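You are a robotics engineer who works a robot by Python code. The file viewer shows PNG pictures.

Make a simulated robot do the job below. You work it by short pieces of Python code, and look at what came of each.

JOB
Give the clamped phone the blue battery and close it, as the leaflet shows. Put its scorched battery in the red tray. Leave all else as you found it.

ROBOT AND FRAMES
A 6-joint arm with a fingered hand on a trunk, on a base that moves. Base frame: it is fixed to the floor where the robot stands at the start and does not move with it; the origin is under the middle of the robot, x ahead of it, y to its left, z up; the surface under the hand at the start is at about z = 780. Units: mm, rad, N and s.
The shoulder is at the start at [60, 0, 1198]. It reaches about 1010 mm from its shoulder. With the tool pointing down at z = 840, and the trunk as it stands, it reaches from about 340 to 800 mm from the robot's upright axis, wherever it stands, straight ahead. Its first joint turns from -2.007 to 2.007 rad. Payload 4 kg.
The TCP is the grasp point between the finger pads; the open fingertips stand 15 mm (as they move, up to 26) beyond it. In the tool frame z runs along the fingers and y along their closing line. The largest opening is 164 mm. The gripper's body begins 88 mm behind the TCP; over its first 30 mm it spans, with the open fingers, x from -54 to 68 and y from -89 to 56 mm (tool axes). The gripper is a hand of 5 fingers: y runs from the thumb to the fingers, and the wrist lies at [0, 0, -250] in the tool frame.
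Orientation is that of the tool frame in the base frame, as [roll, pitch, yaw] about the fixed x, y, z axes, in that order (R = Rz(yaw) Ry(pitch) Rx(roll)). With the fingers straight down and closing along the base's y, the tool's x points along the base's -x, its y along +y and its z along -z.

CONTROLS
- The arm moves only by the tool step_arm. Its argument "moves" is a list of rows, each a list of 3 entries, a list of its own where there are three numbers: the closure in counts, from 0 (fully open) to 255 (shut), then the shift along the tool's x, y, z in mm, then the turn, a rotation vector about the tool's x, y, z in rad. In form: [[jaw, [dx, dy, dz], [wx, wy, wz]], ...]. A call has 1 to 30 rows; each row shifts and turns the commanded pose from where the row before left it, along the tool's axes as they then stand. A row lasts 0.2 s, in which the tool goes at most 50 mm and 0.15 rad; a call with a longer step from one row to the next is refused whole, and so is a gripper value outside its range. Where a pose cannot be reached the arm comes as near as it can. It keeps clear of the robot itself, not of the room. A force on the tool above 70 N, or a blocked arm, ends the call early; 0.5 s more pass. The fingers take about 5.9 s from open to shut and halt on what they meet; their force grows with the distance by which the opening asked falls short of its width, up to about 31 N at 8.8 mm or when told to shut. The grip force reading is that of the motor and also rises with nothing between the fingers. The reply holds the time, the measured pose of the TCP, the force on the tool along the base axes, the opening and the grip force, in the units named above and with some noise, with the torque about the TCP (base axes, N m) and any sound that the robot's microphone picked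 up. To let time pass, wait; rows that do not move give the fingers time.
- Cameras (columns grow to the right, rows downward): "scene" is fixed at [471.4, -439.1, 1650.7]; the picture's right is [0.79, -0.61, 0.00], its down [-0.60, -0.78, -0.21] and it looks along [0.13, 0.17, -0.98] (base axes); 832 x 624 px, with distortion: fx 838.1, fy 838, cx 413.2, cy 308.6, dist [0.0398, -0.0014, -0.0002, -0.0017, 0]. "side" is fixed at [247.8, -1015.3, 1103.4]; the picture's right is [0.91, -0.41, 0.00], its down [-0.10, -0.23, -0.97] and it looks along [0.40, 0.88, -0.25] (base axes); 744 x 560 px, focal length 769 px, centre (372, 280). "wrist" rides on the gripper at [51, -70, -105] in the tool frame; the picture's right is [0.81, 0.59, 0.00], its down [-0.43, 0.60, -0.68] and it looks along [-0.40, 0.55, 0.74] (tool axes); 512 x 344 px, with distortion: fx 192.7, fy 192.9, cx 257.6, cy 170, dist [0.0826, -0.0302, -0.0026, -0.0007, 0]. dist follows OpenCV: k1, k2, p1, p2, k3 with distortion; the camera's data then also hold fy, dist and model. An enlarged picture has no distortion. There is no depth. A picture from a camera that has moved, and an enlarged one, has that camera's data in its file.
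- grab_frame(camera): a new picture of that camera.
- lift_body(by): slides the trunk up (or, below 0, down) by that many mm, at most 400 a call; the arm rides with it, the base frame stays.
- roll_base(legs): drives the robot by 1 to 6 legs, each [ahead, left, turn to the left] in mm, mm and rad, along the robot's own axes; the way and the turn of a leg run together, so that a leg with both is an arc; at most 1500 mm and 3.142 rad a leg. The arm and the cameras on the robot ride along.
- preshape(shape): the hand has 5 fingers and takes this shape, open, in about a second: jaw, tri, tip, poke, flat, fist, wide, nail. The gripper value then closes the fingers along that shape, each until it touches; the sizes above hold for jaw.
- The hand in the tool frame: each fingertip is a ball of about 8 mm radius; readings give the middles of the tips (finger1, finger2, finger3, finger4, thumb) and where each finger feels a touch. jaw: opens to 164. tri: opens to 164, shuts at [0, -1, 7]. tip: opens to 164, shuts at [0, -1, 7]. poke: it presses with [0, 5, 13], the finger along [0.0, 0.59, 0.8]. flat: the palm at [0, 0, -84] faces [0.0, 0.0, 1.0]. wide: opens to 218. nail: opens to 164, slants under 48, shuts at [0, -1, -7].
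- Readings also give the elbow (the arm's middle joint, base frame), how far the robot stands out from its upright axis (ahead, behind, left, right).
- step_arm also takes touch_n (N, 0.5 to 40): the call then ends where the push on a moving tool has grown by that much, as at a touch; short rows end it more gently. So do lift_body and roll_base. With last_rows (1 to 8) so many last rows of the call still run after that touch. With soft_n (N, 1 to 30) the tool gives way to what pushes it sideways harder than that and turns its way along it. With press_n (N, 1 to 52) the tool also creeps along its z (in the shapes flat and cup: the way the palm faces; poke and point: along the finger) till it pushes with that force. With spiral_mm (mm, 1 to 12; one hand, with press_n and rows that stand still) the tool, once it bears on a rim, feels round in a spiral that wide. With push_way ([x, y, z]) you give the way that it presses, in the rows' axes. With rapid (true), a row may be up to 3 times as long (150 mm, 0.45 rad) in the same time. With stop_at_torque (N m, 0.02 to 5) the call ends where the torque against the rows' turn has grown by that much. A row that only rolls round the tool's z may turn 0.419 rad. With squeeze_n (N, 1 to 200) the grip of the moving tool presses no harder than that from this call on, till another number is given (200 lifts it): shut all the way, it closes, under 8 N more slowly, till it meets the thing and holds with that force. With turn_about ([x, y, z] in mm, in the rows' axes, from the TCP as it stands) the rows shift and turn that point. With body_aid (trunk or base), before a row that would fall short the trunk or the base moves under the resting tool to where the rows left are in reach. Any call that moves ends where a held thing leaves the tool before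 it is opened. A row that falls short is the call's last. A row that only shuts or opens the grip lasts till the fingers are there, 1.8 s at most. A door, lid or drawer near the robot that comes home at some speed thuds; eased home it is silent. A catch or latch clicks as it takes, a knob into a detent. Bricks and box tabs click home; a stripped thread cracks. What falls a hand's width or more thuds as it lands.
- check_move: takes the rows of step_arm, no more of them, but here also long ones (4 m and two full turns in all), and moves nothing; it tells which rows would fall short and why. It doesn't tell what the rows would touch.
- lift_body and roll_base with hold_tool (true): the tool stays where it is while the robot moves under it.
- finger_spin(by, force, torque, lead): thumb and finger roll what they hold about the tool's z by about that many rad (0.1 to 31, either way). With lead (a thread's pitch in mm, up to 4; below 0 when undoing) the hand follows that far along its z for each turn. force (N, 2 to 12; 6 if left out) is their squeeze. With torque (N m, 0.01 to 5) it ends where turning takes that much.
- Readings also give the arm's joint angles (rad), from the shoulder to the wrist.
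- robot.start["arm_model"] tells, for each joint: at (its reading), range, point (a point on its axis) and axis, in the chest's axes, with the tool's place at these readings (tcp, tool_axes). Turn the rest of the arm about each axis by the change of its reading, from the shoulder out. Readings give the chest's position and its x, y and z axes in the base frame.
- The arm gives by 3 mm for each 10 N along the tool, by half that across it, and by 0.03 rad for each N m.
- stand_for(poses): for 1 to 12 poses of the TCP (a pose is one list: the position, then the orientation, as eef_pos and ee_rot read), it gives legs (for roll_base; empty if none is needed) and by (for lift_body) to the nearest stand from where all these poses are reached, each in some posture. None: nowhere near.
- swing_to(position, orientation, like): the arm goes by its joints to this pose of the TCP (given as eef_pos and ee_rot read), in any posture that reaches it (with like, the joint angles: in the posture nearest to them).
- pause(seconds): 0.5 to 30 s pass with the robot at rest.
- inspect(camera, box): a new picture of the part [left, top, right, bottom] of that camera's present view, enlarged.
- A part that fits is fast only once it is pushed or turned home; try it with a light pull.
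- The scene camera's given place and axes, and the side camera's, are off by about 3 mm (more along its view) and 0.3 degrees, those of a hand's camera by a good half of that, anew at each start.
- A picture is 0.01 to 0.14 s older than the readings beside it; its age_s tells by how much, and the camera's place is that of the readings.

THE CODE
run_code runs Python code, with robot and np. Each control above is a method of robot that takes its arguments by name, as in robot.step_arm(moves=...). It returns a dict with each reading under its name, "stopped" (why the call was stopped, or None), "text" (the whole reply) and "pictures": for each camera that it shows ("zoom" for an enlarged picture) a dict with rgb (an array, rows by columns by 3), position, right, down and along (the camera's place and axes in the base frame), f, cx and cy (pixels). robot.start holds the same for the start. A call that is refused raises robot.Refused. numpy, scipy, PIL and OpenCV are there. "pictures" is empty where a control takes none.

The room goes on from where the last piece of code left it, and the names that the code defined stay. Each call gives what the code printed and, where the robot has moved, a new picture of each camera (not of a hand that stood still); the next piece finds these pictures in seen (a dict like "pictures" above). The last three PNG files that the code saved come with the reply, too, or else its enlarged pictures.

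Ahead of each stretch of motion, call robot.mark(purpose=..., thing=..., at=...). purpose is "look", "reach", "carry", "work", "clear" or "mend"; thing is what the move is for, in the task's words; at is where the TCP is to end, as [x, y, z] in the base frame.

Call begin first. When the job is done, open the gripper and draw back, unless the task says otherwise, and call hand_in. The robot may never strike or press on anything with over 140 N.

Request:
begin()

```text
The code runs in /workdir/runs/start0.
t: 0.0
eef_pos: [488.5, -174.8, 976.6]
ee_rot: [-3.141, -0.001, 3.141]
ft_force: [-0.1, 0.2, 0.5]
torque: [0.01, 0.01, 0.03]
gripper_width: 164.3
grip_force: 0.0
shape: jaw
fingertips: [[85.0, -27.3, 7.8], [52.7, 73.7, 6.9], [-53.3, 73.1, 7.3], [-85.0, -28.0, 6.8], [0.4, -89.8, 6.9]]
joint angles: [0.389, 0.389, 0.0, 2.046, 0.0, 0.707, -1.96]
elbow: [218.0, -64.6, 1508.7]
trunk travel left (down, up): [-726.0, 264.0]
robot x, y, heading: [-1.4, 0.7, 0.003]
stands out: [585.0, 308.0, 308.0, 308.0]
chest position: [0.7, 0.0, 1197.0]
chest axes: [[1.0, 0.0, -0.0012], [0.0, 1.0, -0.0002], [0.0012, 0.0002, 1.0]]
at 0 s; pictures: scene, wrist, side
```

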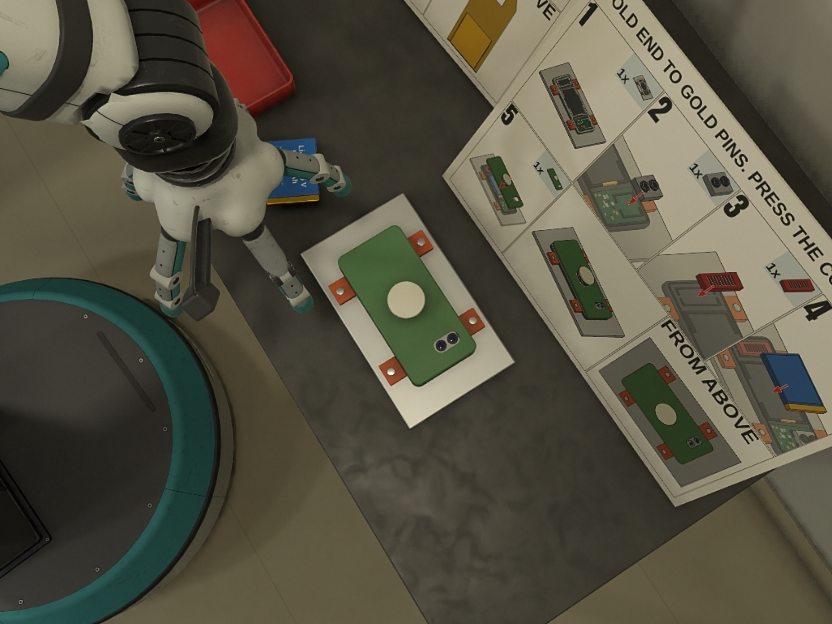

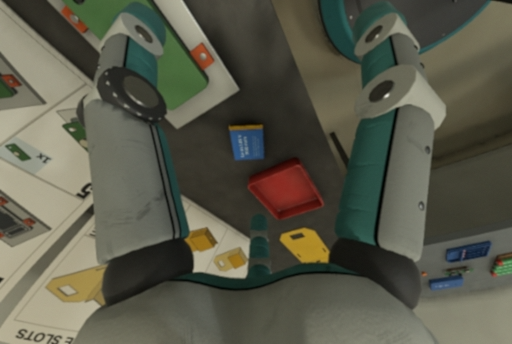

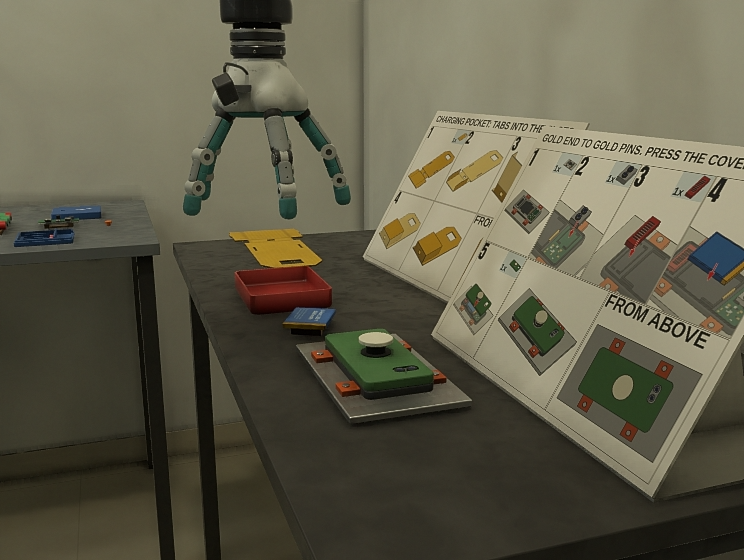

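```python
from PIL import Image
import cv2
print(robot.start.keys())
print(robot.start['arm_model'])
def zoom(cam,box,name):
    r=robot.inspect(camera=cam,box=box)
    p=r['pictures']['zoom']
    Image.fromarray(p['rgb']).save(name)
    print({k:(v if k!='rgb' else v.shape) for k,v in p.items()})
    return p
z1=zoom('scene',[440,0,832,300],'a.png')
z2=zoom('scene',[560,200,832,510],'b.png')
z3=zoom('side',[420,110,744,400],'c.png')
```

```text
dict_keys(['stopped', 'text', 't', 'eef_pos', 'ee_rot', 'ft_force', 'torque', 'gripper_width', 'grip_force', 'shape', 'fingertips', 'joint angles', 'elbow', 'trunk travel left (down, up)', 'robot x, y, heading', 'stands out', 'chest position', 'chest axes', 'pictures', 'arm_model'])
{'at': [0.38938, 0.38903, 0.0, 2.04605, 0.0, 0.70633, -1.96018], 'range': [[-1.95477, 1.95477], [-0.31416, 2.70526], [0.0, 0.0], [0.03491, 2.56563], [-2.86234, 2.86234], [-1.41372, 1.41372], [-3.00197, 3.00197]], 'point': [[58.7, -0.2, -99.6], [58.5, -0.2, 0.4], [95.6, -15.5, 98.4], [215.3, -64.7, 312.2], [320.5, -107.8, 239.2], [485.9, -175.5, 30.3], [486.0, -175.5, -39.6]], 'axis': [[0.0012, 0.0002, -1.0], [0.3795, 0.9252, 0.0006], [0.0, 0.0, 0.0], [0.3795, 0.9252, 0.0006], [0.6016, -0.2463, -0.7599], [0.3796, 0.9252, 0.0007], [0.0014, 0.0001, -1.0]], 'slides': [False, False, False, False, False, False, False], 'tcp': [486.2, -175.5, -219.7], 'tool_axes': [[-1.0, -0.0001, -0.0014], [-0.0001, 1.0, 0.0001], [0.0014, 0.0001, -1.0]]}
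{'position': array([ 471.4, -439.1, 1650.7]), 'right': array([ 0.7933, -0.6088,  0.    ]), 'down': array([-0.5951, -0.7754, -0.211 ]), 'along': array([ 0.1285,  0.1674, -0.9775]), 'f': 1761.2, 'cx': -49.1, 'cy': 644.9, 'age_s': 0.033, 'rgb': (627, 832, 3)}
{'position': array([ 471.4, -439.1, 1650.7]), 'right': array([ 0.7933, -0.6088,  0.    ]), 'down': array([-0.5951, -0.7754, -0.211 ]), 'along': array([ 0.1285,  0.1674, -0.9775]), 'f': 1699.4, 'cx': -21.5, 'cy': 219.8, 'age_s': 0.033, 'rgb': (627, 832, 3)}
{'position': array([  247.8, -1015.3,  1103.4]), 'right': array([ 0.9128, -0.4084,  0.    ]), 'down': array([-0.1025, -0.2291, -0.968 ]), 'along': array([ 0.3953,  0.8836, -0.2509]), 'f': 1485.5, 'cx': 25.7, 'cy': 328.3, 'age_s': 0.05, 'rgb': (560, 744, 3)}
at 0 s; pictures: a.png, b.png, c.png
```

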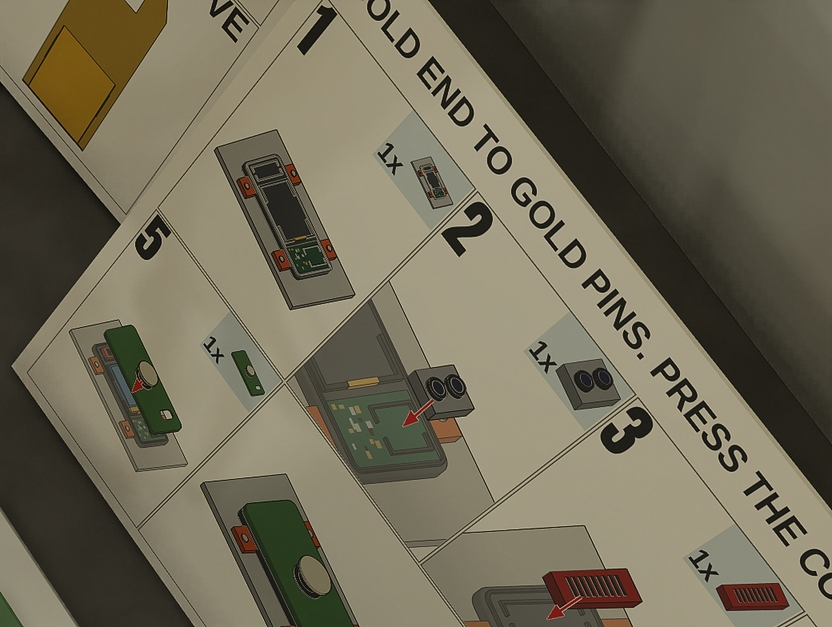

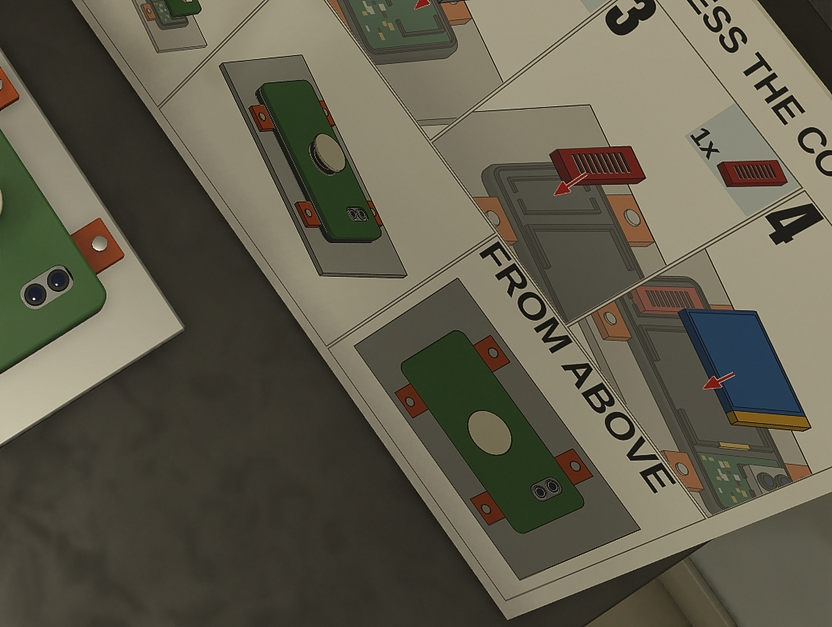

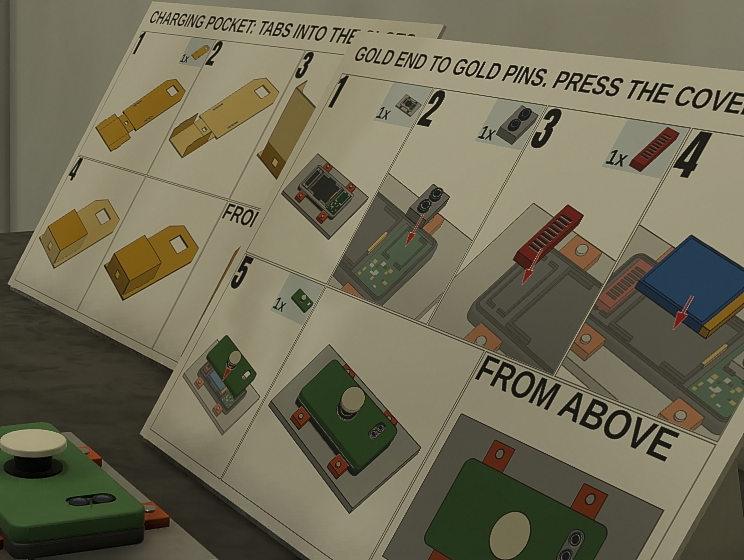

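```python
z1=zoom('scene',[290,190,530,430],'a.png')
z2=zoom('side',[280,290,480,440],'b.png')
z3=zoom('scene',[230,110,370,215],'c.png')
```

```text
{'position': array([ 471.4, -439.1, 1650.7]), 'right': array([ 0.7933, -0.6088,  0.    ]), 'down': array([-0.5951, -0.7754, -0.211 ]), 'along': array([ 0.1285,  0.1674, -0.9775]), 'f': 2192.1, 'cx': 424.1, 'cy': 309.8, 'age_s': 0.033, 'rgb': (627, 832, 3)}
{'position': array([  247.8, -1015.3,  1103.4]), 'right': array([ 0.9128, -0.4084,  0.    ]), 'down': array([-0.1025, -0.2291, -0.968 ]), 'along': array([ 0.3953,  0.8836, -0.2509]), 'f': 2861.8, 'cx': 342.2, 'cy': -36.2, 'age_s': 0.05, 'rgb': (560, 744, 3)}
{'position': array([ 471.4, -439.1, 1650.7]), 'right': array([ 0.7933, -0.6088,  0.    ]), 'down': array([-0.5951, -0.7754, -0.211 ]), 'along': array([ 0.1285,  0.1674, -0.9775]), 'f': 4994.8, 'cx': 1088.0, 'cy': 1181.9, 'age_s': 0.033, 'rgb': (627, 832, 3)}
at 0 s; pictures: a.png, b.png, c.png
```

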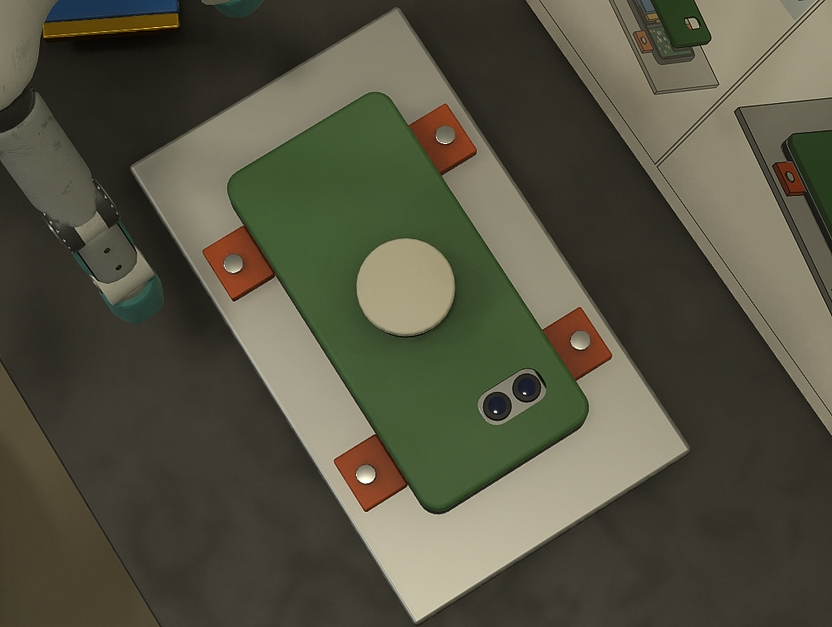

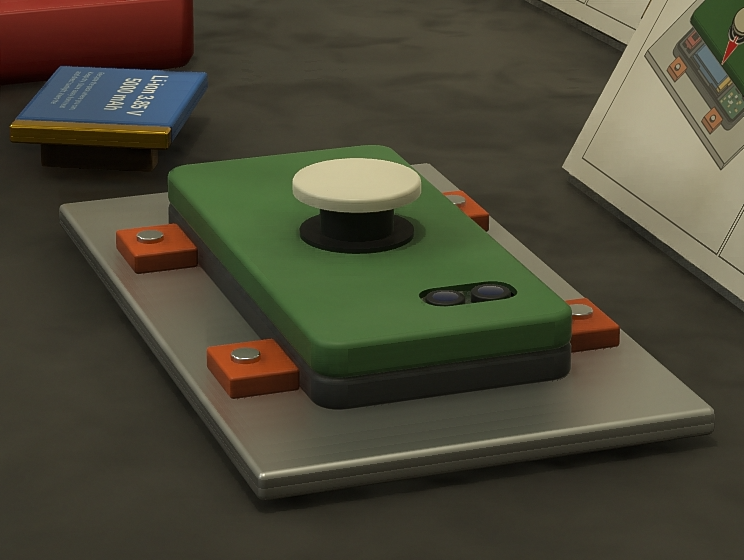

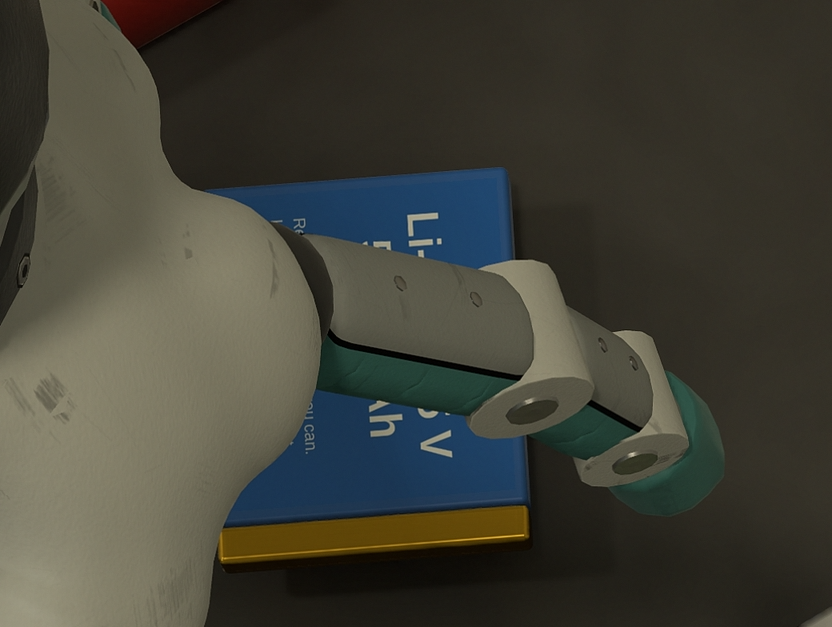

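```python
np.set_printoptions(precision=2,suppress=True,linewidth=160)
def ray(p,u,v):
    x=(u-p['cx'])/p['f']; y=(v-p['cy'])/p.get('fy',p['f'])
    if p.get('dist') is not None:
        pts=cv2.undistortPoints(np.array([[[u,v]]],float),np.array([[p['f'],0,p['cx']],[0,p.get('fy',p['f']),p['cy']],[0,0,1]]),np.array(p['dist'],float))
        x,y=pts[0,0]
    d=np.array(p['along'])+x*np.array(p['right'])+y*np.array(p['down'])
    return np.array(p['position'],float),d/np.linalg.norm(d)
def onz(p,u,v,z):
    o,d=ray(p,u,v); return o+d*(z-o[2])/d[2]
def tri(*obs):
    A=np.zeros((3,3));b=np.zeros(3);rs=[]
    for p,u,v in obs:
        o,d=ray(p,u,v);M=np.eye(3)-np.outer(d,d);A+=M;b+=M@o;rs.append((o,M))
    X=np.linalg.solve(A,b)
    return X,[round(float(np.linalg.norm(M@(X-o))),1) for o,M in rs]
def proj(p,X):
    d=np.array(X,float)-p['position'];x=d@p['right']/(d@p['along']);y=d@p['down']/(d@p['along'])
    if p.get('dist') is not None:
        k1,k2,p1,p2,k3=p['dist'];r2=x*x+y*y;s=1+k1*r2+k2*r2*r2+k3*r2**3
        x,y=x*s+2*p1*x*y+p2*(r2+2*x*x),y*s+p1*(r2+2*y*y)+2*p2*x*y
    return np.array([p['cx']+p['f']*x,p['cy']+p.get('fy',p['f'])*y])
S0,D0,SB0=z1,z2,z3
for n,a,b in [('knob',(405.5,286),(357,180)),('screw NL',(233,263),(150,235)),('screw SL',(365.5,473.5),(245.5,354)),('screw SR',(580.5,340),(579,309)),('screw NR',(445.5,133.5),(452,199)),
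  ('plate NL',(131,167),(59,206)),('plate SL',(415,623),(261,478)),('plate SR',(689,449),(714,410)),('plate NR',(398,8),(428,163)),
  ('lens1',(497,406),(445,297)),('lens2',(526,387),(490,291))]:
    print(n,tri((z1,*a),(z2,*b)))
for n,a,b in [('bat gold R',(528,540),(171,128)),('bat gold L',(221,562),(11,123)),('bat far R',(509,168),(207,72))]:
    print(n,tri((z3,*a),(z2,*b)))
P=robot.start['pictures']
print({k:{a:b for a,b in v.items() if a!='rgb'} for k,v in P.items()})
z1=zoom('side',[170,130,370,240],'a.png')
z2=zoom('scene',[110,130,370,330],'b.png')
z3=zoom('side',[215,220,365,350],'c.png')
```

```text
knob (array([ 578.95, -286.68,  830.16]), [0.4, 0.4])
screw NL (array([ 533.86, -232.09,  801.58]), [0.4, 0.4])
screw SL (array([ 524.87, -331.4 ,  801.03]), [0.3, 0.3])
screw SR (array([ 624.27, -340.86,  801.77]), [0.3, 0.3])
screw NR (array([ 633.37, -241.03,  802.  ]), [0.8, 0.8])
plate NL (array([ 524.92, -172.43,  793.14]), [1.0, 1.0])
plate SL (array([ 505.51, -388.62,  791.64]), [0.2, 0.2])
plate SR (array([ 632.96, -400.48,  792.57]), [0.0, 0.0])
plate NR (array([ 652.16, -184.69,  794.28]), [0.8, 0.8])
lens1 (array([ 580.39, -342.94,  813.1 ]), [0.3, 0.3])
lens2 (array([ 593.93, -343.9 ,  813.09]), [0.3, 0.3])
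bat gold R (array([ 574.96, -140.37,  803.82]), [0.2, 0.2])
bat gold L (array([ 528.49, -109.71,  802.72]), [0.6, 0.6])
bat far R (array([613.21, -79.97, 802.57]), [1.0, 1.0])
{'scene': {'position': array([ 471.4, -439.1, 1650.7]), 'right': array([ 0.79, -0.61,  0.  ]), 'down': array([-0.6 , -0.78, -0.21]), 'along': array([ 0.13,  0.17, -0.98]), 'f': 838.1, 'cx': 413.2, 'cy': 308.6, 'fy': 838.0, 'dist': array([ 0.04, -0.  , -0.  , -0.  ,  0.  ]), 'model': 'radial', 'age_s': 0.033}, 'wrist': {'position': array([ 438.3, -244. , 1080.3]), 'right': array([-0.81,  0.59,  0.  ]), 'down': array([0.43, 0.6 , 0.68]), 'along': array([ 0.4 ,  0.55, -0.74]), 'f': 192.7, 'cx': 257.6, 'cy': 170.0, 'fy': 192.9, 'dist': array([ 0.08, -0.03, -0.  , -0.  ,  0.  ]), 'model': 'radial', 'age_s': 0.043}, 'side': {'position': array([  247.8, -1015.3,  1103.4]), 'right': array([ 0.91, -0.41,  0.  ]), 'down': array([-0.1 , -0.23, -0.97]), 'along': array([ 0.4 ,  0.88, -0.25]), 'f': 769.3, 'cx': 372.0, 'cy': 280.0, 'age_s': 0.05}}
{'position': array([  247.8, -1015.3,  1103.4]), 'right': array([ 0.91, -0.41,  0.  ]), 'down': array([-0.1 , -0.23, -0.97]), 'along': array([ 0.4 ,  0.88, -0.25]), 'f': 2861.8, 'cx': 751.4, 'cy': 633.4, 'age_s': 0.05, 'rgb': (560, 744, 3)}
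{'position': array([ 471.4, -439.1, 1650.7]), 'right': array([ 0.79, -0.61,  0.  ]), 'down': array([-0.6 , -0.78, -0.21]), 'along': array([ 0.13,  0.17, -0.98]), 'f': 2633.9, 'cx': 956.8, 'cy': 560.0, 'age_s': 0.033, 'rgb': (627, 832, 3)}
{'position': array([  247.8, -1015.3,  1103.4]), 'right': array([ 0.91, -0.41,  0.  ]), 'down': array([-0.1 , -0.23, -0.97]), 'along': array([ 0.4 ,  0.88, -0.25]), 'f': 3313.9, 'cx': 725.2, 'cy': 258.5, 'age_s': 0.05, 'rgb': (560, 744, 3)}
at 0 s; pictures: a.png, b.png, c.png
```

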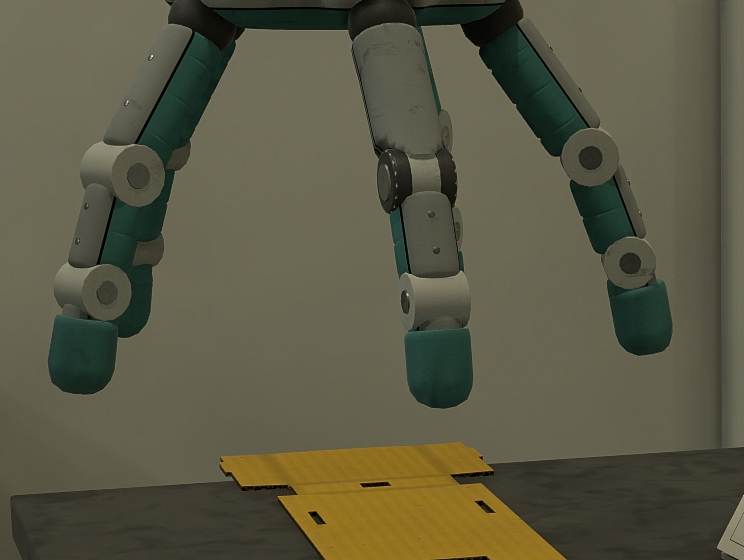

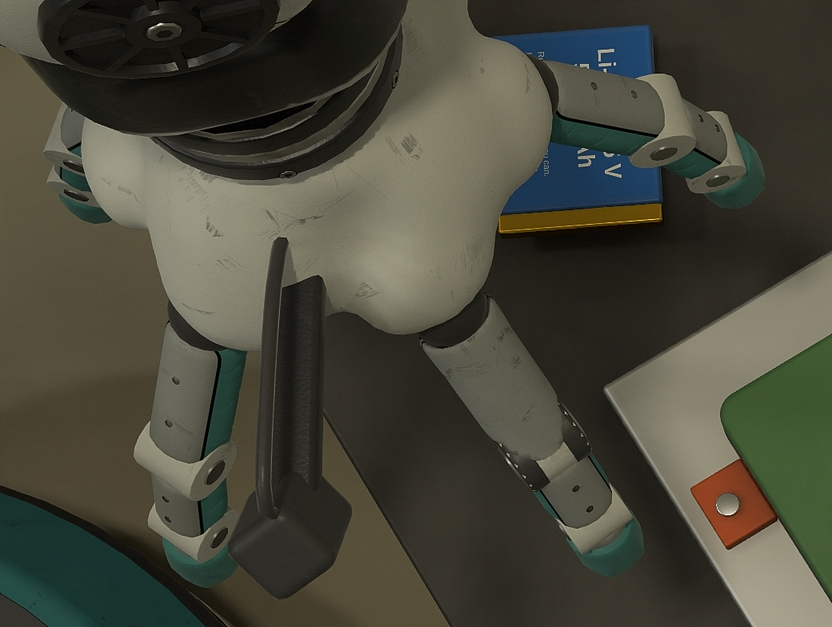

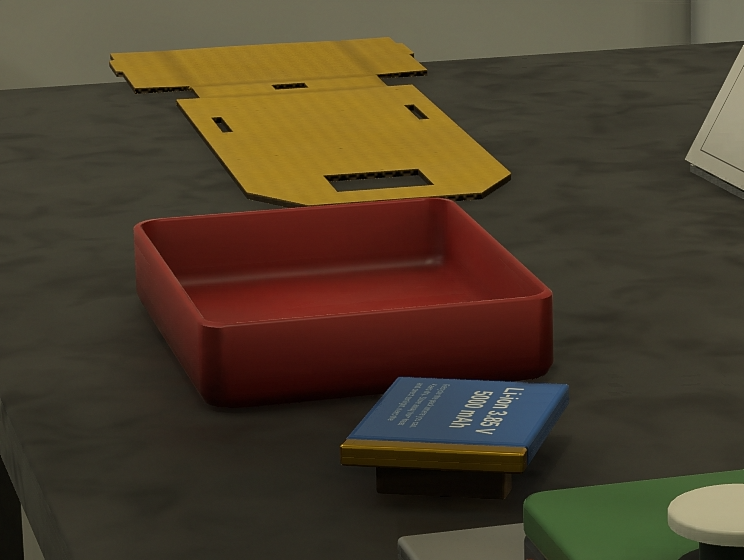

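```python
HS,HD=z2,z1
TD=z3
z1=zoom('scene',[505,55,645,160],'a.png')
z2=zoom('scene',[692,325,832,460],'b.png')
z3=zoom('side',[315,315,439,408],'c.png')
```

```text
{'position': array([ 471.4, -439.1, 1650.7]), 'right': array([ 0.79, -0.61,  0.  ]), 'down': array([-0.6 , -0.78, -0.21]), 'along': array([ 0.13,  0.17, -0.98]), 'f': 4997.8, 'cx': -546.4, 'cy': 1508.4, 'age_s': 0.033, 'rgb': (627, 832, 3)}
{'position': array([ 471.4, -439.1, 1650.7]), 'right': array([ 0.79, -0.61,  0.  ]), 'down': array([-0.6 , -0.78, -0.21]), 'along': array([ 0.13,  0.17, -0.98]), 'f': 3910.4, 'cx': -1131.6, 'cy': -76.3, 'age_s': 0.033, 'rgb': (627, 832, 3)}
{'position': array([  247.8, -1015.3,  1103.4]), 'right': array([ 0.91, -0.41,  0.  ]), 'down': array([-0.1 , -0.23, -0.97]), 'along': array([ 0.4 ,  0.88, -0.25]), 'f': 4615.8, 'cx': 342.0, 'cy': -209.0, 'age_s': 0.05, 'rgb': (560, 744, 3)}
at 0 s; pictures: a.png, b.png, c.png
```

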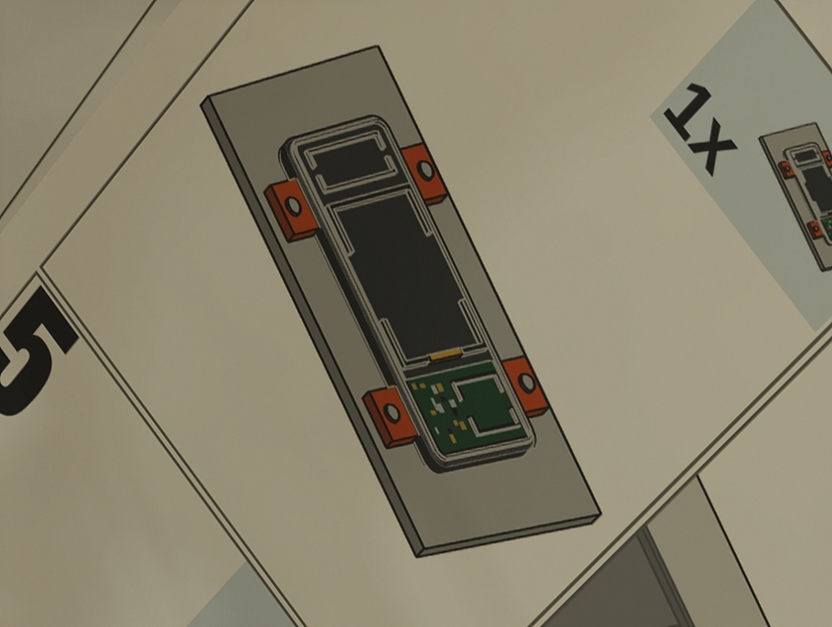

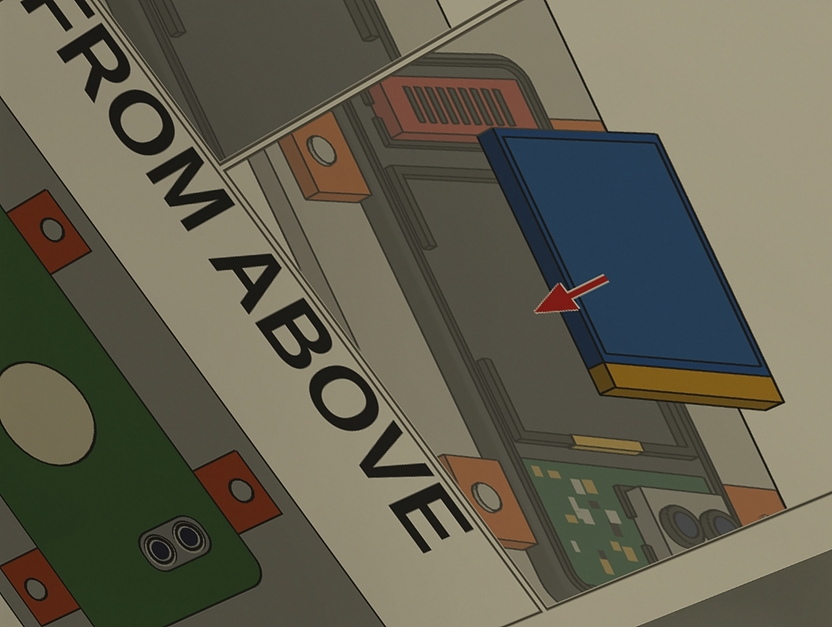

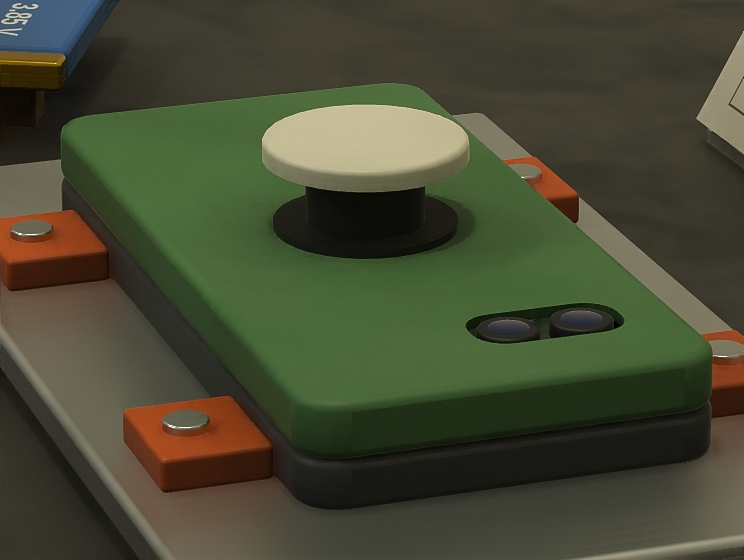

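```python
from scipy.spatial.transform import Rotation as Rot
from PIL import ImageDraw
KD=z3
st=robot.start
def Rm(rpy): return Rot.from_euler('xyz',rpy).as_matrix()
def tips(r): return np.array(r['eef_pos'])+np.array(r['fingertips'])@Rm(r['ee_rot']).T
def overlay(p,pts,name,rad=8):
    im=Image.fromarray(p['rgb']);d=ImageDraw.Draw(im)
    for X in pts:
        u,v=proj(p,X);r=p['f']*rad/((X-p['position'])@p['along'])
        d.ellipse([u-r,v-r,u+r,v+r],outline=(255,0,0));d.ellipse([u-1,v-1,u+1,v+1],fill=(255,0,0))
    im.save(name)
T=tips(st);print(T)
overlay(HD,T,'a.png');overlay(HS,T,'b.png')
for z in (814,):
  for n,uv in [('NLa',(240,170)),('NRa',(366,95)),('NRb',(393,102)),('SRa',(586,398)),('SRb',(578,424)),('SLa',(450,508)),('SLb',(421,503)),('NLb',(230,198))]:
    print(n,onz(S0,*uv,z))
print(onz(S0,356.5,286,830),onz(S0,455,286,830))
print(tri((S0,405.5,286),(KD,366,139)))
o,d=ray(KD,366,223); t=np.linalg.norm(np.array([579,-286.7])-o[:2])/np.linalg.norm(d[:2]);print(o+t*d,t)
print('px/mm',KD['f']/t)
```

```text
[[ 403.48 -202.05  968.9 ]
 [ 435.84 -101.07  969.71]
 [ 541.84 -101.74  969.2 ]
 [ 573.48 -202.85  969.73]
 [ 488.04 -264.6   969.75]]
NLa [ 558.04 -206.52  814.  ]
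NRa [ 616.37 -212.17  814.  ]
NRb [ 623.15 -221.04  814.  ]
SRa [ 609.84 -361.68  814.  ]
SRb [ 601.07 -367.78  814.  ]
SLa [ 541.98 -363.46  814.  ]
SLb [ 534.34 -355.17  814.  ]
NLb [ 548.09 -213.34  814.  ]
[ 564.39 -275.34  830.  ] [ 594.39 -298.36  830.  ]
(array([ 578.95, -286.71,  830.31]), [0.4, 0.4])
[ 578.65 -286.54  814.03] 851.0501615708577
px/mm 5.423652104689358
at 0 s; pictures: a.png, b.png
```

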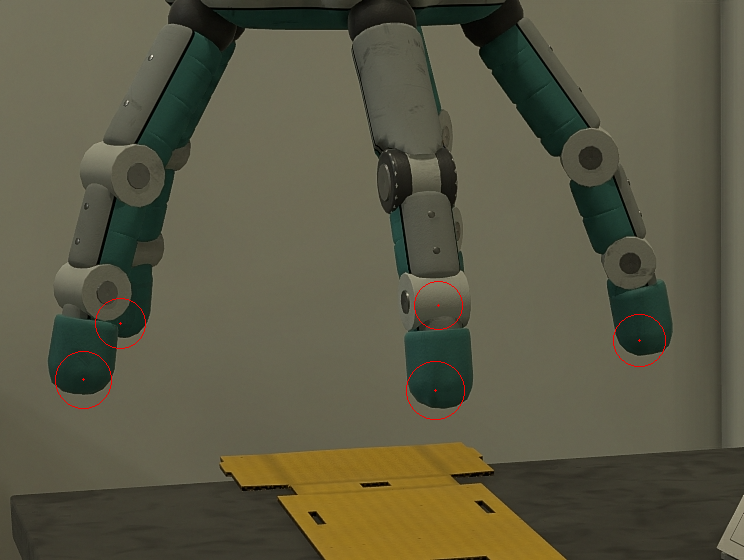

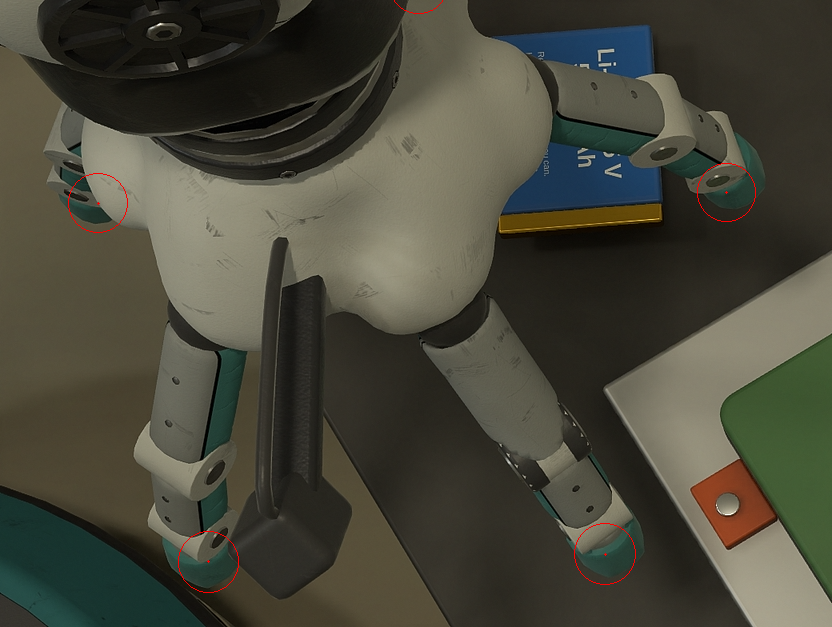

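```python
sc,sd=P['scene'],P['side']
A,_=tri((sc,443,177),(sd,432,335));B,_=tri((sc,676,506),(sd,652,498));print(A,B,_)
C,e=tri((sc,589,14),(sd,536,158));print(C,e)
C2,e=tri((sc,736,206),(sd,644,173));print(C2,e)
ex=(B-A)/np.linalg.norm(B-A);ey=C2-A;ey-=ex*(ey@ex);ey/=np.linalg.norm(ey);print(ex,ey,np.linalg.norm(B-A))
def rect(p,O,ex,ey,w,h,s):
    us,vs=np.meshgrid(np.arange(int(w*s))/s,np.arange(int(h*s))/s)
    X=O+us[...,None]*ex+vs[...,None]*ey
    uv=proj(p,X.reshape(-1,3)).astype(np.float32)
    return cv2.remap(p['rgb'],uv[0].reshape(us.shape),uv[1].reshape(us.shape),cv2.INTER_CUBIC)
Image.fromarray(np.vstack([rect(p,A+330*ey-10*ex,ex,-ey,470,340,1.7) for p in (sc,sd)])).save('a.png')
Image.fromarray(rect(sc,np.array([850,150,785.]),np.array([0,-1,0]),np.array([-1,0,0]),900,500,1)).save('b.png')
for n,uv in [('tray near L',(205,326)),('near R',(552,293)),('far R',(445,198)),('far L',(134,222))]:
    print(n,onz(TD,*uv,812))
print(tri((sc,294,82),(TD,551,292)))
print('table edge',onz(sc,428,623,785),onz(sc,215,262,785),onz(sc,550,623,785),onz(sc,750,487,785))
```

```text
[ 699.19 -194.95  789.02] [ 670.17 -610.88  786.31] [0.6, 0.6]
[ 827.39 -218.62 1010.21] [0.2, 0.2]
[ 810.74 -420.86 1013.44] [1.3, 1.3]
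[-0.07 -1.   -0.01] [ 0.49 -0.04  0.87] 416.9481378082508
tray near L [516.92   0.17 812.  ]
near R [634.72  -7.53 812.  ]
far R [647.6  137.06 812.  ]
far L [531.13 147.91 812.  ]
(array([630.66, -19.56, 815.77]), [0.9, 0.9])
table edge [ 406.26 -547.97  785.  ] [ 448.58 -121.94  785.  ] [ 500.47 -620.08  785.  ] [ 742.08 -642.26  785.  ]
at 0 s; pictures: a.png, b.png
```

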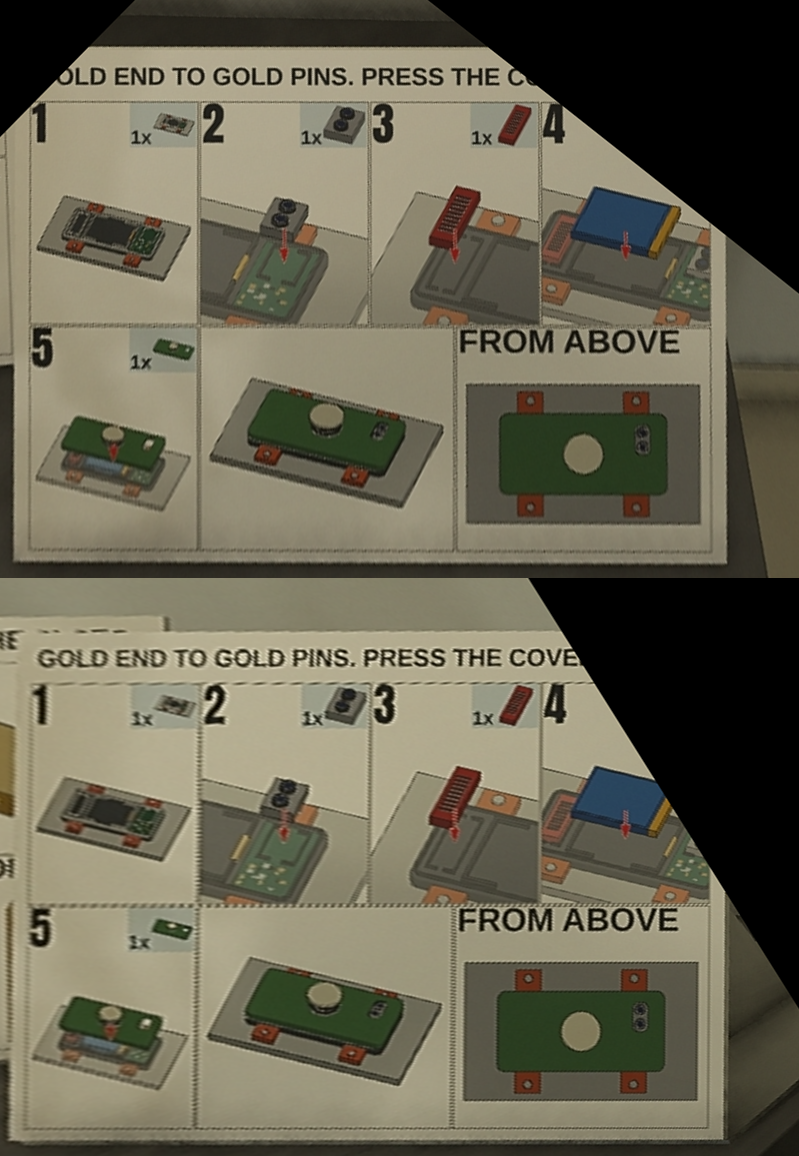

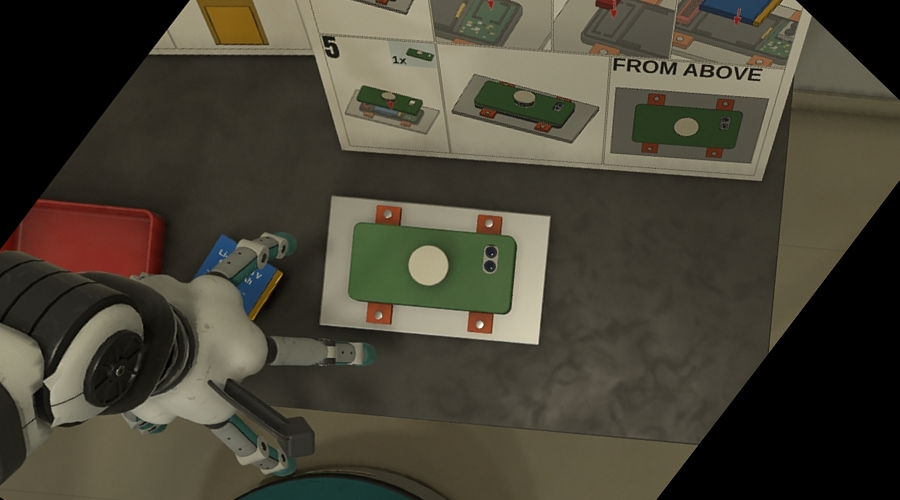

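```python
def Rdown(deg):
    a=np.radians(deg);y=np.array([np.cos(a),np.sin(a),0]);z=np.array([0,0,-1.]);return np.column_stack([np.cross(y,z),y,z])
cmd={'p':np.array(st['eef_pos'],float),'R':Rm(st['ee_rot']),'j':0}
last=st
def show(r):
    print(r['text'])
def plan(way,R1=None,j1=None,n=None,speed=30,rot=(0,1),jspan=None,ease=True,smooth=0):
    "rows along a rounded polyline (base frame) from the commanded pose"
    pts=np.array([cmd['p']]+[np.array(w,float) for w in way])
    if smooth and len(pts)>2:
        out=[pts[0]]
        for i in range(1,len(pts)-1):
            a,b,c=pts[i-1],pts[i],pts[i+1]
            r1=min(smooth,np.linalg.norm(b-a)*.5);r2=min(smooth,np.linalg.norm(c-b)*.5)
            p0=b+(a-b)/np.linalg.norm(a-b)*r1;p2=b+(c-b)/np.linalg.norm(c-b)*r2
            out+=[(1-t)**2*p0+2*t*(1-t)*b+t*t*p2 for t in np.linspace(0,1,12)]
        pts=np.array(out+[pts[-1]])
    s=np.r_[0,np.cumsum(np.linalg.norm(np.diff(pts,axis=0),axis=1)+1e-9)]
    R0=cmd['R'];R1=R0 if R1 is None else R1
    rv=Rot.from_matrix(R0.T@R1).as_rotvec()
    if n is None: n=int(max(1,np.ceil(s[-1]/speed),np.ceil(np.linalg.norm(rv)/(rot[1]-rot[0])/0.09)))
    j0=cmd['j'];j1=j0 if j1 is None else j1
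    rows=[];p=cmd['p'].copy();R=R0.copy()
    for i in range(1,n+1):
        t=i/n;e=t*t*(3-2*t) if ease else t
        q=np.array([np.interp(e*s[-1],s,pts[:,k]) for k in range(3)])
        Q=R0@Rot.from_rotvec(rv*np.clip((e-rot[0])/(rot[1]-rot[0]),0,1)).as_matrix()
        j=j1 if jspan is None else (j0 if e<jspan else j1)
        rows.append([int(j),[float(x) for x in R.T@(q-p)],[float(x) for x in Rot.from_matrix(R.T@Q).as_rotvec()]])
        p,R=q,Q
    return rows,p,R,j1
def go(way,R1=None,j1=None,hold=0,kw={},quiet=False,**k):
    global last
    rows,p,R,j=plan(way,R1,j1,**k)
    rows+=[[int(j),[0,0,0],[0,0,0]]]*hold
    r=robot.step_arm(moves=rows,**kw);last=r
    cmd.update(p=p,R=R,j=j)
    if r['stopped'] or 'press_n' in kw or 'soft_n' in kw:
        cmd.update(p=np.array(r['eef_pos'],float))
    if not quiet: show(r);print('cmd',cmd['p'])
    return r
YAW=-5.2
hov=np.array([577.5,-287.5,868])
rows,*_=plan([[570,-280,930],hov],Rdown(YAW),160,n=21,smooth=50,rot=(0,.95))
print(robot.check_move(moves=rows)['text'])
robot.mark(purpose='reach',thing='phone cover',at=[577.5,-287.5,832])
r=go([[570,-280,930],hov],Rdown(YAW),160,n=21,smooth=50,rot=(0,.95))
z1=zoom('side',[300,265,460,385],'a.png');overlay(z1,tips(r),'a.png')
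z2=zoom('wrist',[156,90,356,225],'b.png');overlay(z2,tips(r),'b.png')
```

```text
every row is in reach
fingertips at the last pose, as now bent (base frame): [[557.0, -201.0, 862.0], [654.0, -242.0, 862.0], [645.0, -347.0, 862.0], [541.0, -370.0, 862.0], [487.0, -280.0, 862.0]]
t: 5.1
eef_pos: [577.6, -288.1, 869.1]
ee_rot: [3.136, -0.003, 1.481]
ft_force: [0.7, -0.2, 0.2]
torque: [0.04, 0.04, 0.02]
gripper_width: 59.2
grip_force: 0.1
shape: jaw
fingertips: [[36.4, -11.9, 6.3], [23.2, 31.1, 7.3], [-23.0, 31.1, 6.8], [-35.8, -11.8, 6.7], [0.0, -37.7, 7.7]]
joint angles: [0.511, 0.862, 0.0, 1.559, 0.009, 0.716, -0.429]
elbow: [318.8, -144.5, 1397.2]
joints allow a turn about the tool's z of: [3.316, -2.443]
trunk travel left (down, up): [-726.0, 264.0]
robot x, y, heading: [-1.4, 0.7, 0.003]
stands out: [647.0, 308.0, 308.0, 363.0]
chest position: [2.5, -0.7, 1198.1]
chest axes: [[1.0, 0.0, -0.0017], [0.0, 1.0, 0.0003], [0.0017, -0.0003, 1.0]]
cmd [ 577.5 -287.5  868. ]
{'position': array([  247.8, -1015.3,  1103.4]), 'right': array([ 0.91, -0.41,  0.  ]), 'down': array([-0.1 , -0.23, -0.97]), 'along': array([ 0.4 ,  0.88, -0.25]), 'f': 3577.2, 'cx': 334.8, 'cy': 70.7, 'age_s': 0.046, 'rgb': (560, 744, 3)}
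{'position': array([ 511.4, -231.3,  972.1]), 'right': array([0.66, 0.75, 0.  ]), 'down': array([ 0.55, -0.48,  0.68]), 'along': array([ 0.51, -0.44, -0.73]), 'f': 499.7, 'cx': 259.6, 'cy': 203.7, 'age_s': 0.039, 'rgb': (346, 512, 3)}
at 5 s; pictures: scene, wrist, side, a.png, b.png
```

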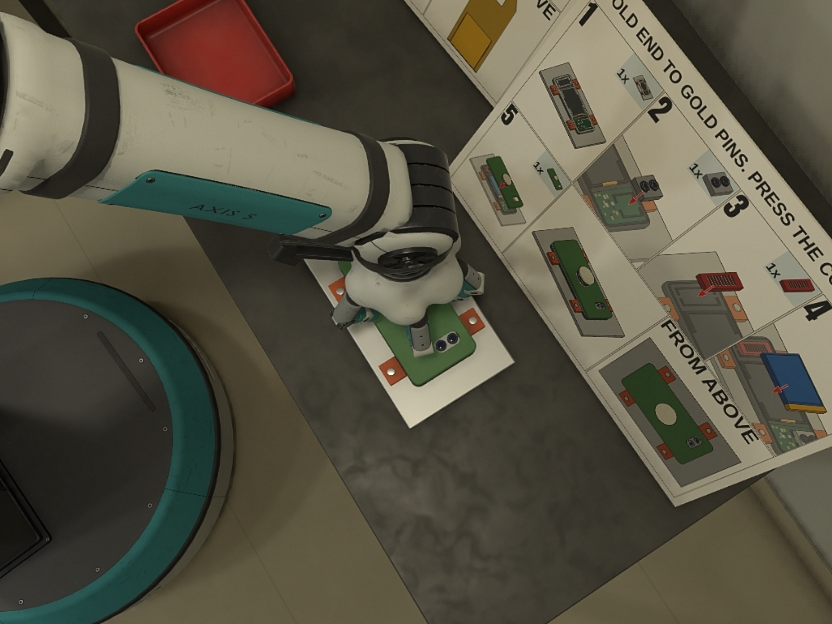

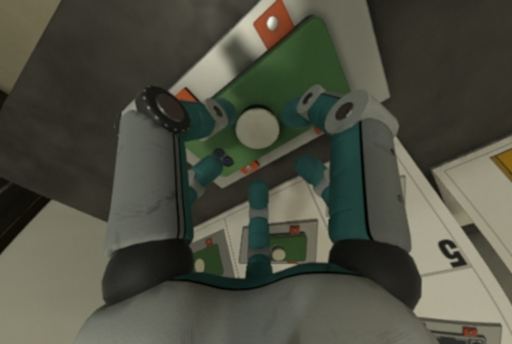

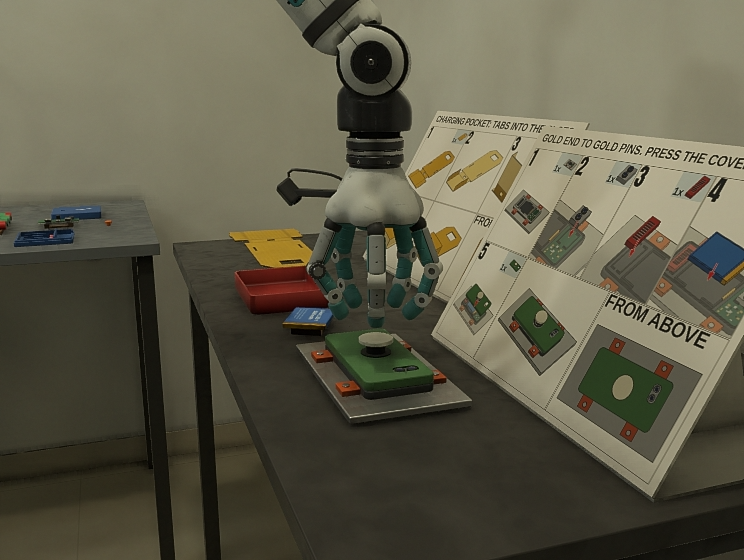

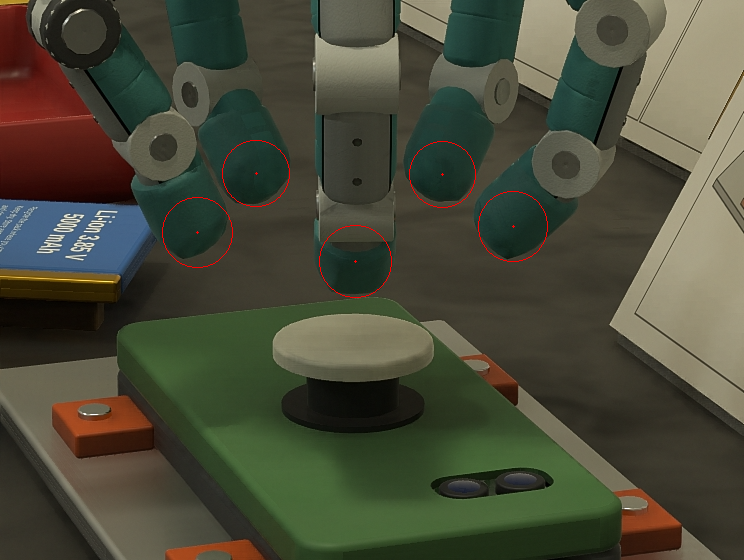

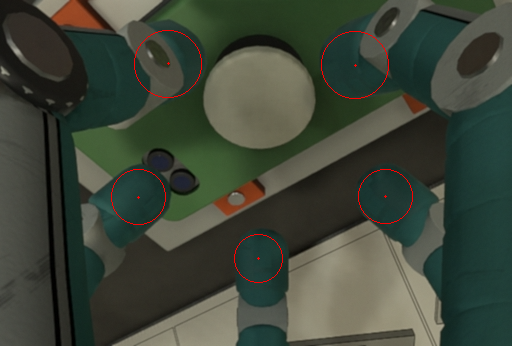

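```python
np.set_printoptions(precision=2,suppress=True,linewidth=160)
def zoom(cam,box,name=None):
    p=robot.inspect(camera=cam,box=[int(b) for b in box])['pictures']['zoom']
    if name: Image.fromarray(p['rgb']).save(name)
    return p
W1=z2;R1=r;SD1=z1
print(tri((W1,259.5,97),(S0,405.5,286)),tri((W1,259.5,97),(KD,366,139)),tri((W1,259.5,97),(S0,405.5,286),(KD,366,139)))
print(tri((W1,160,161),(S0,497,406),(D0,445,297)),tri((W1,183,180),(S0,526,387),(D0,490,291)),tri((W1,236,199),(S0,580.5,340),(D0,579,309)))
w=seen['wrist'];W1full=w
print(tri((w,272.5,23.5),(S0,233,263),(D0,150,235)))
for z in (826,828,830): print(z,onz(W1,259.5,97,z),np.linalg.norm(onz(W1,204,99,z)-onz(W1,315,99,z)))
z3=zoom('scene',[120,0,310,130],'c.png');TS=z3
```

```text
(array([ 578.44, -286.91,  826.42]), [1.5, 1.5]) (array([ 577.09, -286.8 ,  829.8 ]), [1.5, 1.5]) (array([ 577.97, -286.69,  829.6 ]), [2.2, 1.4, 1.0])
(array([ 580.04, -342.73,  812.57]), [1.0, 0.8, 0.5]) (array([ 593.53, -343.56,  812.26]), [1.3, 0.9, 0.7]) (array([ 623.56, -340.97,  801.17]), [1.6, 1.1, 0.7])
(array([ 533.43, -234.2 ,  802.9 ]), [1.6, 1.7, 0.9])
826 [ 577.2  -287.68  826.  ] 37.01586127984751
828 [ 576.3  -286.91  828.  ] 36.509141755140476
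830 [ 575.4  -286.13  830.  ] 36.00242223043347
at 5 s; pictures: c.png
```

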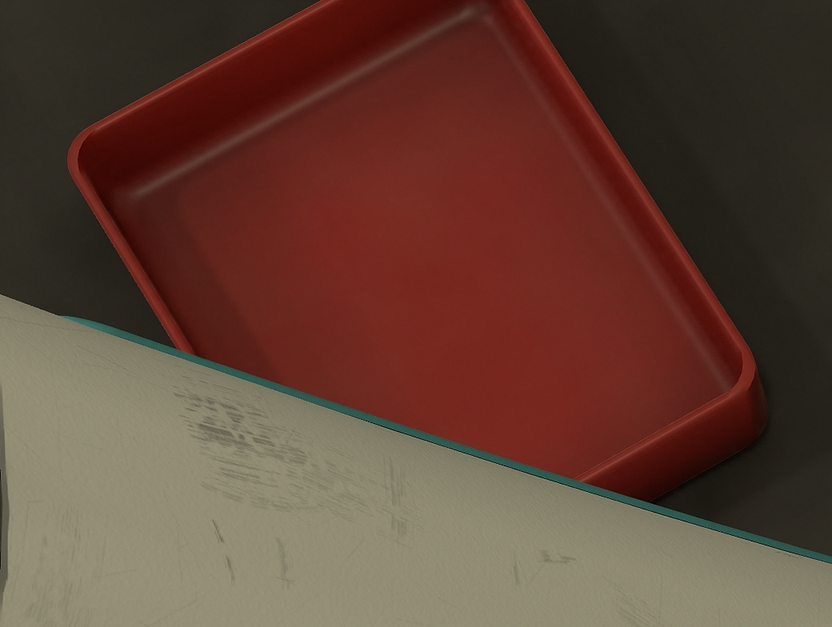

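```python
robot.mark(purpose='reach',thing='phone cover',at=[577.5,-287.3,828.5])
r=go([[577.6,-287.0,827.8]],j1=168,n=8,kw=dict(touch_n=3))
r=go([cmd['p']],j1=255,n=1,hold=2,kw=dict(squeeze_n=25))
G1=r
z1=zoom('side',[315,300,439,393]);overlay(z1,tips(r),'a.png')
z2=zoom('wrist',[156,90,356,225]);overlay(z2,tips(r),'b.png')
```

```text
t: 7.3
eef_pos: [576.7, -287.1, 828.8]
ee_rot: [3.138, -0.003, 1.481]
ft_force: [0.5, 0.5, -0.1]
torque: [0.02, 0.02, 0.03]
gripper_width: 55.1
grip_force: 0.1
shape: jaw
fingertips: [[34.1, -11.2, 7.4], [20.7, 29.0, 7.6], [-21.1, 29.4, 6.8], [-33.8, -11.4, 7.4], [0.2, -35.2, 7.4]]
joint angles: [0.51, 0.941, 0.0, 1.536, 0.009, 0.661, -0.426]
elbow: [331.4, -147.2, 1371.6]
joints allow a turn about the tool's z of: [3.316, -2.443]
trunk travel left (down, up): [-726.0, 264.0]
robot x, y, heading: [-1.4, 0.7, 0.003]
stands out: [646.0, 308.0, 308.0, 359.0]
chest position: [2.6, -0.7, 1198.1]
chest axes: [[1.0, 0.0, -0.0018], [0.0, 1.0, 0.0003], [0.0018, -0.0003, 1.0]]
cmd [ 577.6 -287.   827.8]
t: 9.4
eef_pos: [577.2, -287.2, 828.7]
ee_rot: [3.138, -0.003, 1.481]
ft_force: [0.1, 0.2, 0.0]
mean force: [-0.22, -0.21, 0.07]
torque: [0.0, 0.01, -0.01]
gripper_width: 30.4
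grip_force: 25.0
shape: jaw
fingertips: [[15.9, -5.0, 4.6], [10.3, 14.5, 4.6], [-13.0, 19.9, 5.1], [-22.1, -6.9, 4.7], [0.5, -18.6, 4.8]]
touch: [[14.4, -3.3, 2.4], [10.9, 12.9, 6.4], [-12.6, 17.6, 6.4], [-19.8, -8.2, 4.5], [-0.2, -16.8, 3.9]]
joint angles: [0.51, 0.942, 0.0, 1.534, 0.009, 0.661, -0.426]
elbow: [331.4, -147.2, 1371.6]
joints allow a turn about the tool's z of: [3.316, -2.443]
trunk travel left (down, up): [-726.0, 264.0]
robot x, y, heading: [-1.4, 0.7, 0.003]
stands out: [637.0, 308.0, 308.0, 352.0]
chest position: [2.6, -0.8, 1198.1]
chest axes: [[1.0, 0.0, -0.0019], [0.0, 1.0, 0.0004], [0.0019, -0.0004, 1.0]]
heard: pop
cmd [ 577.6 -287.   827.8]
at 9 s; pictures: scene, wrist, side, a.png, b.png
```

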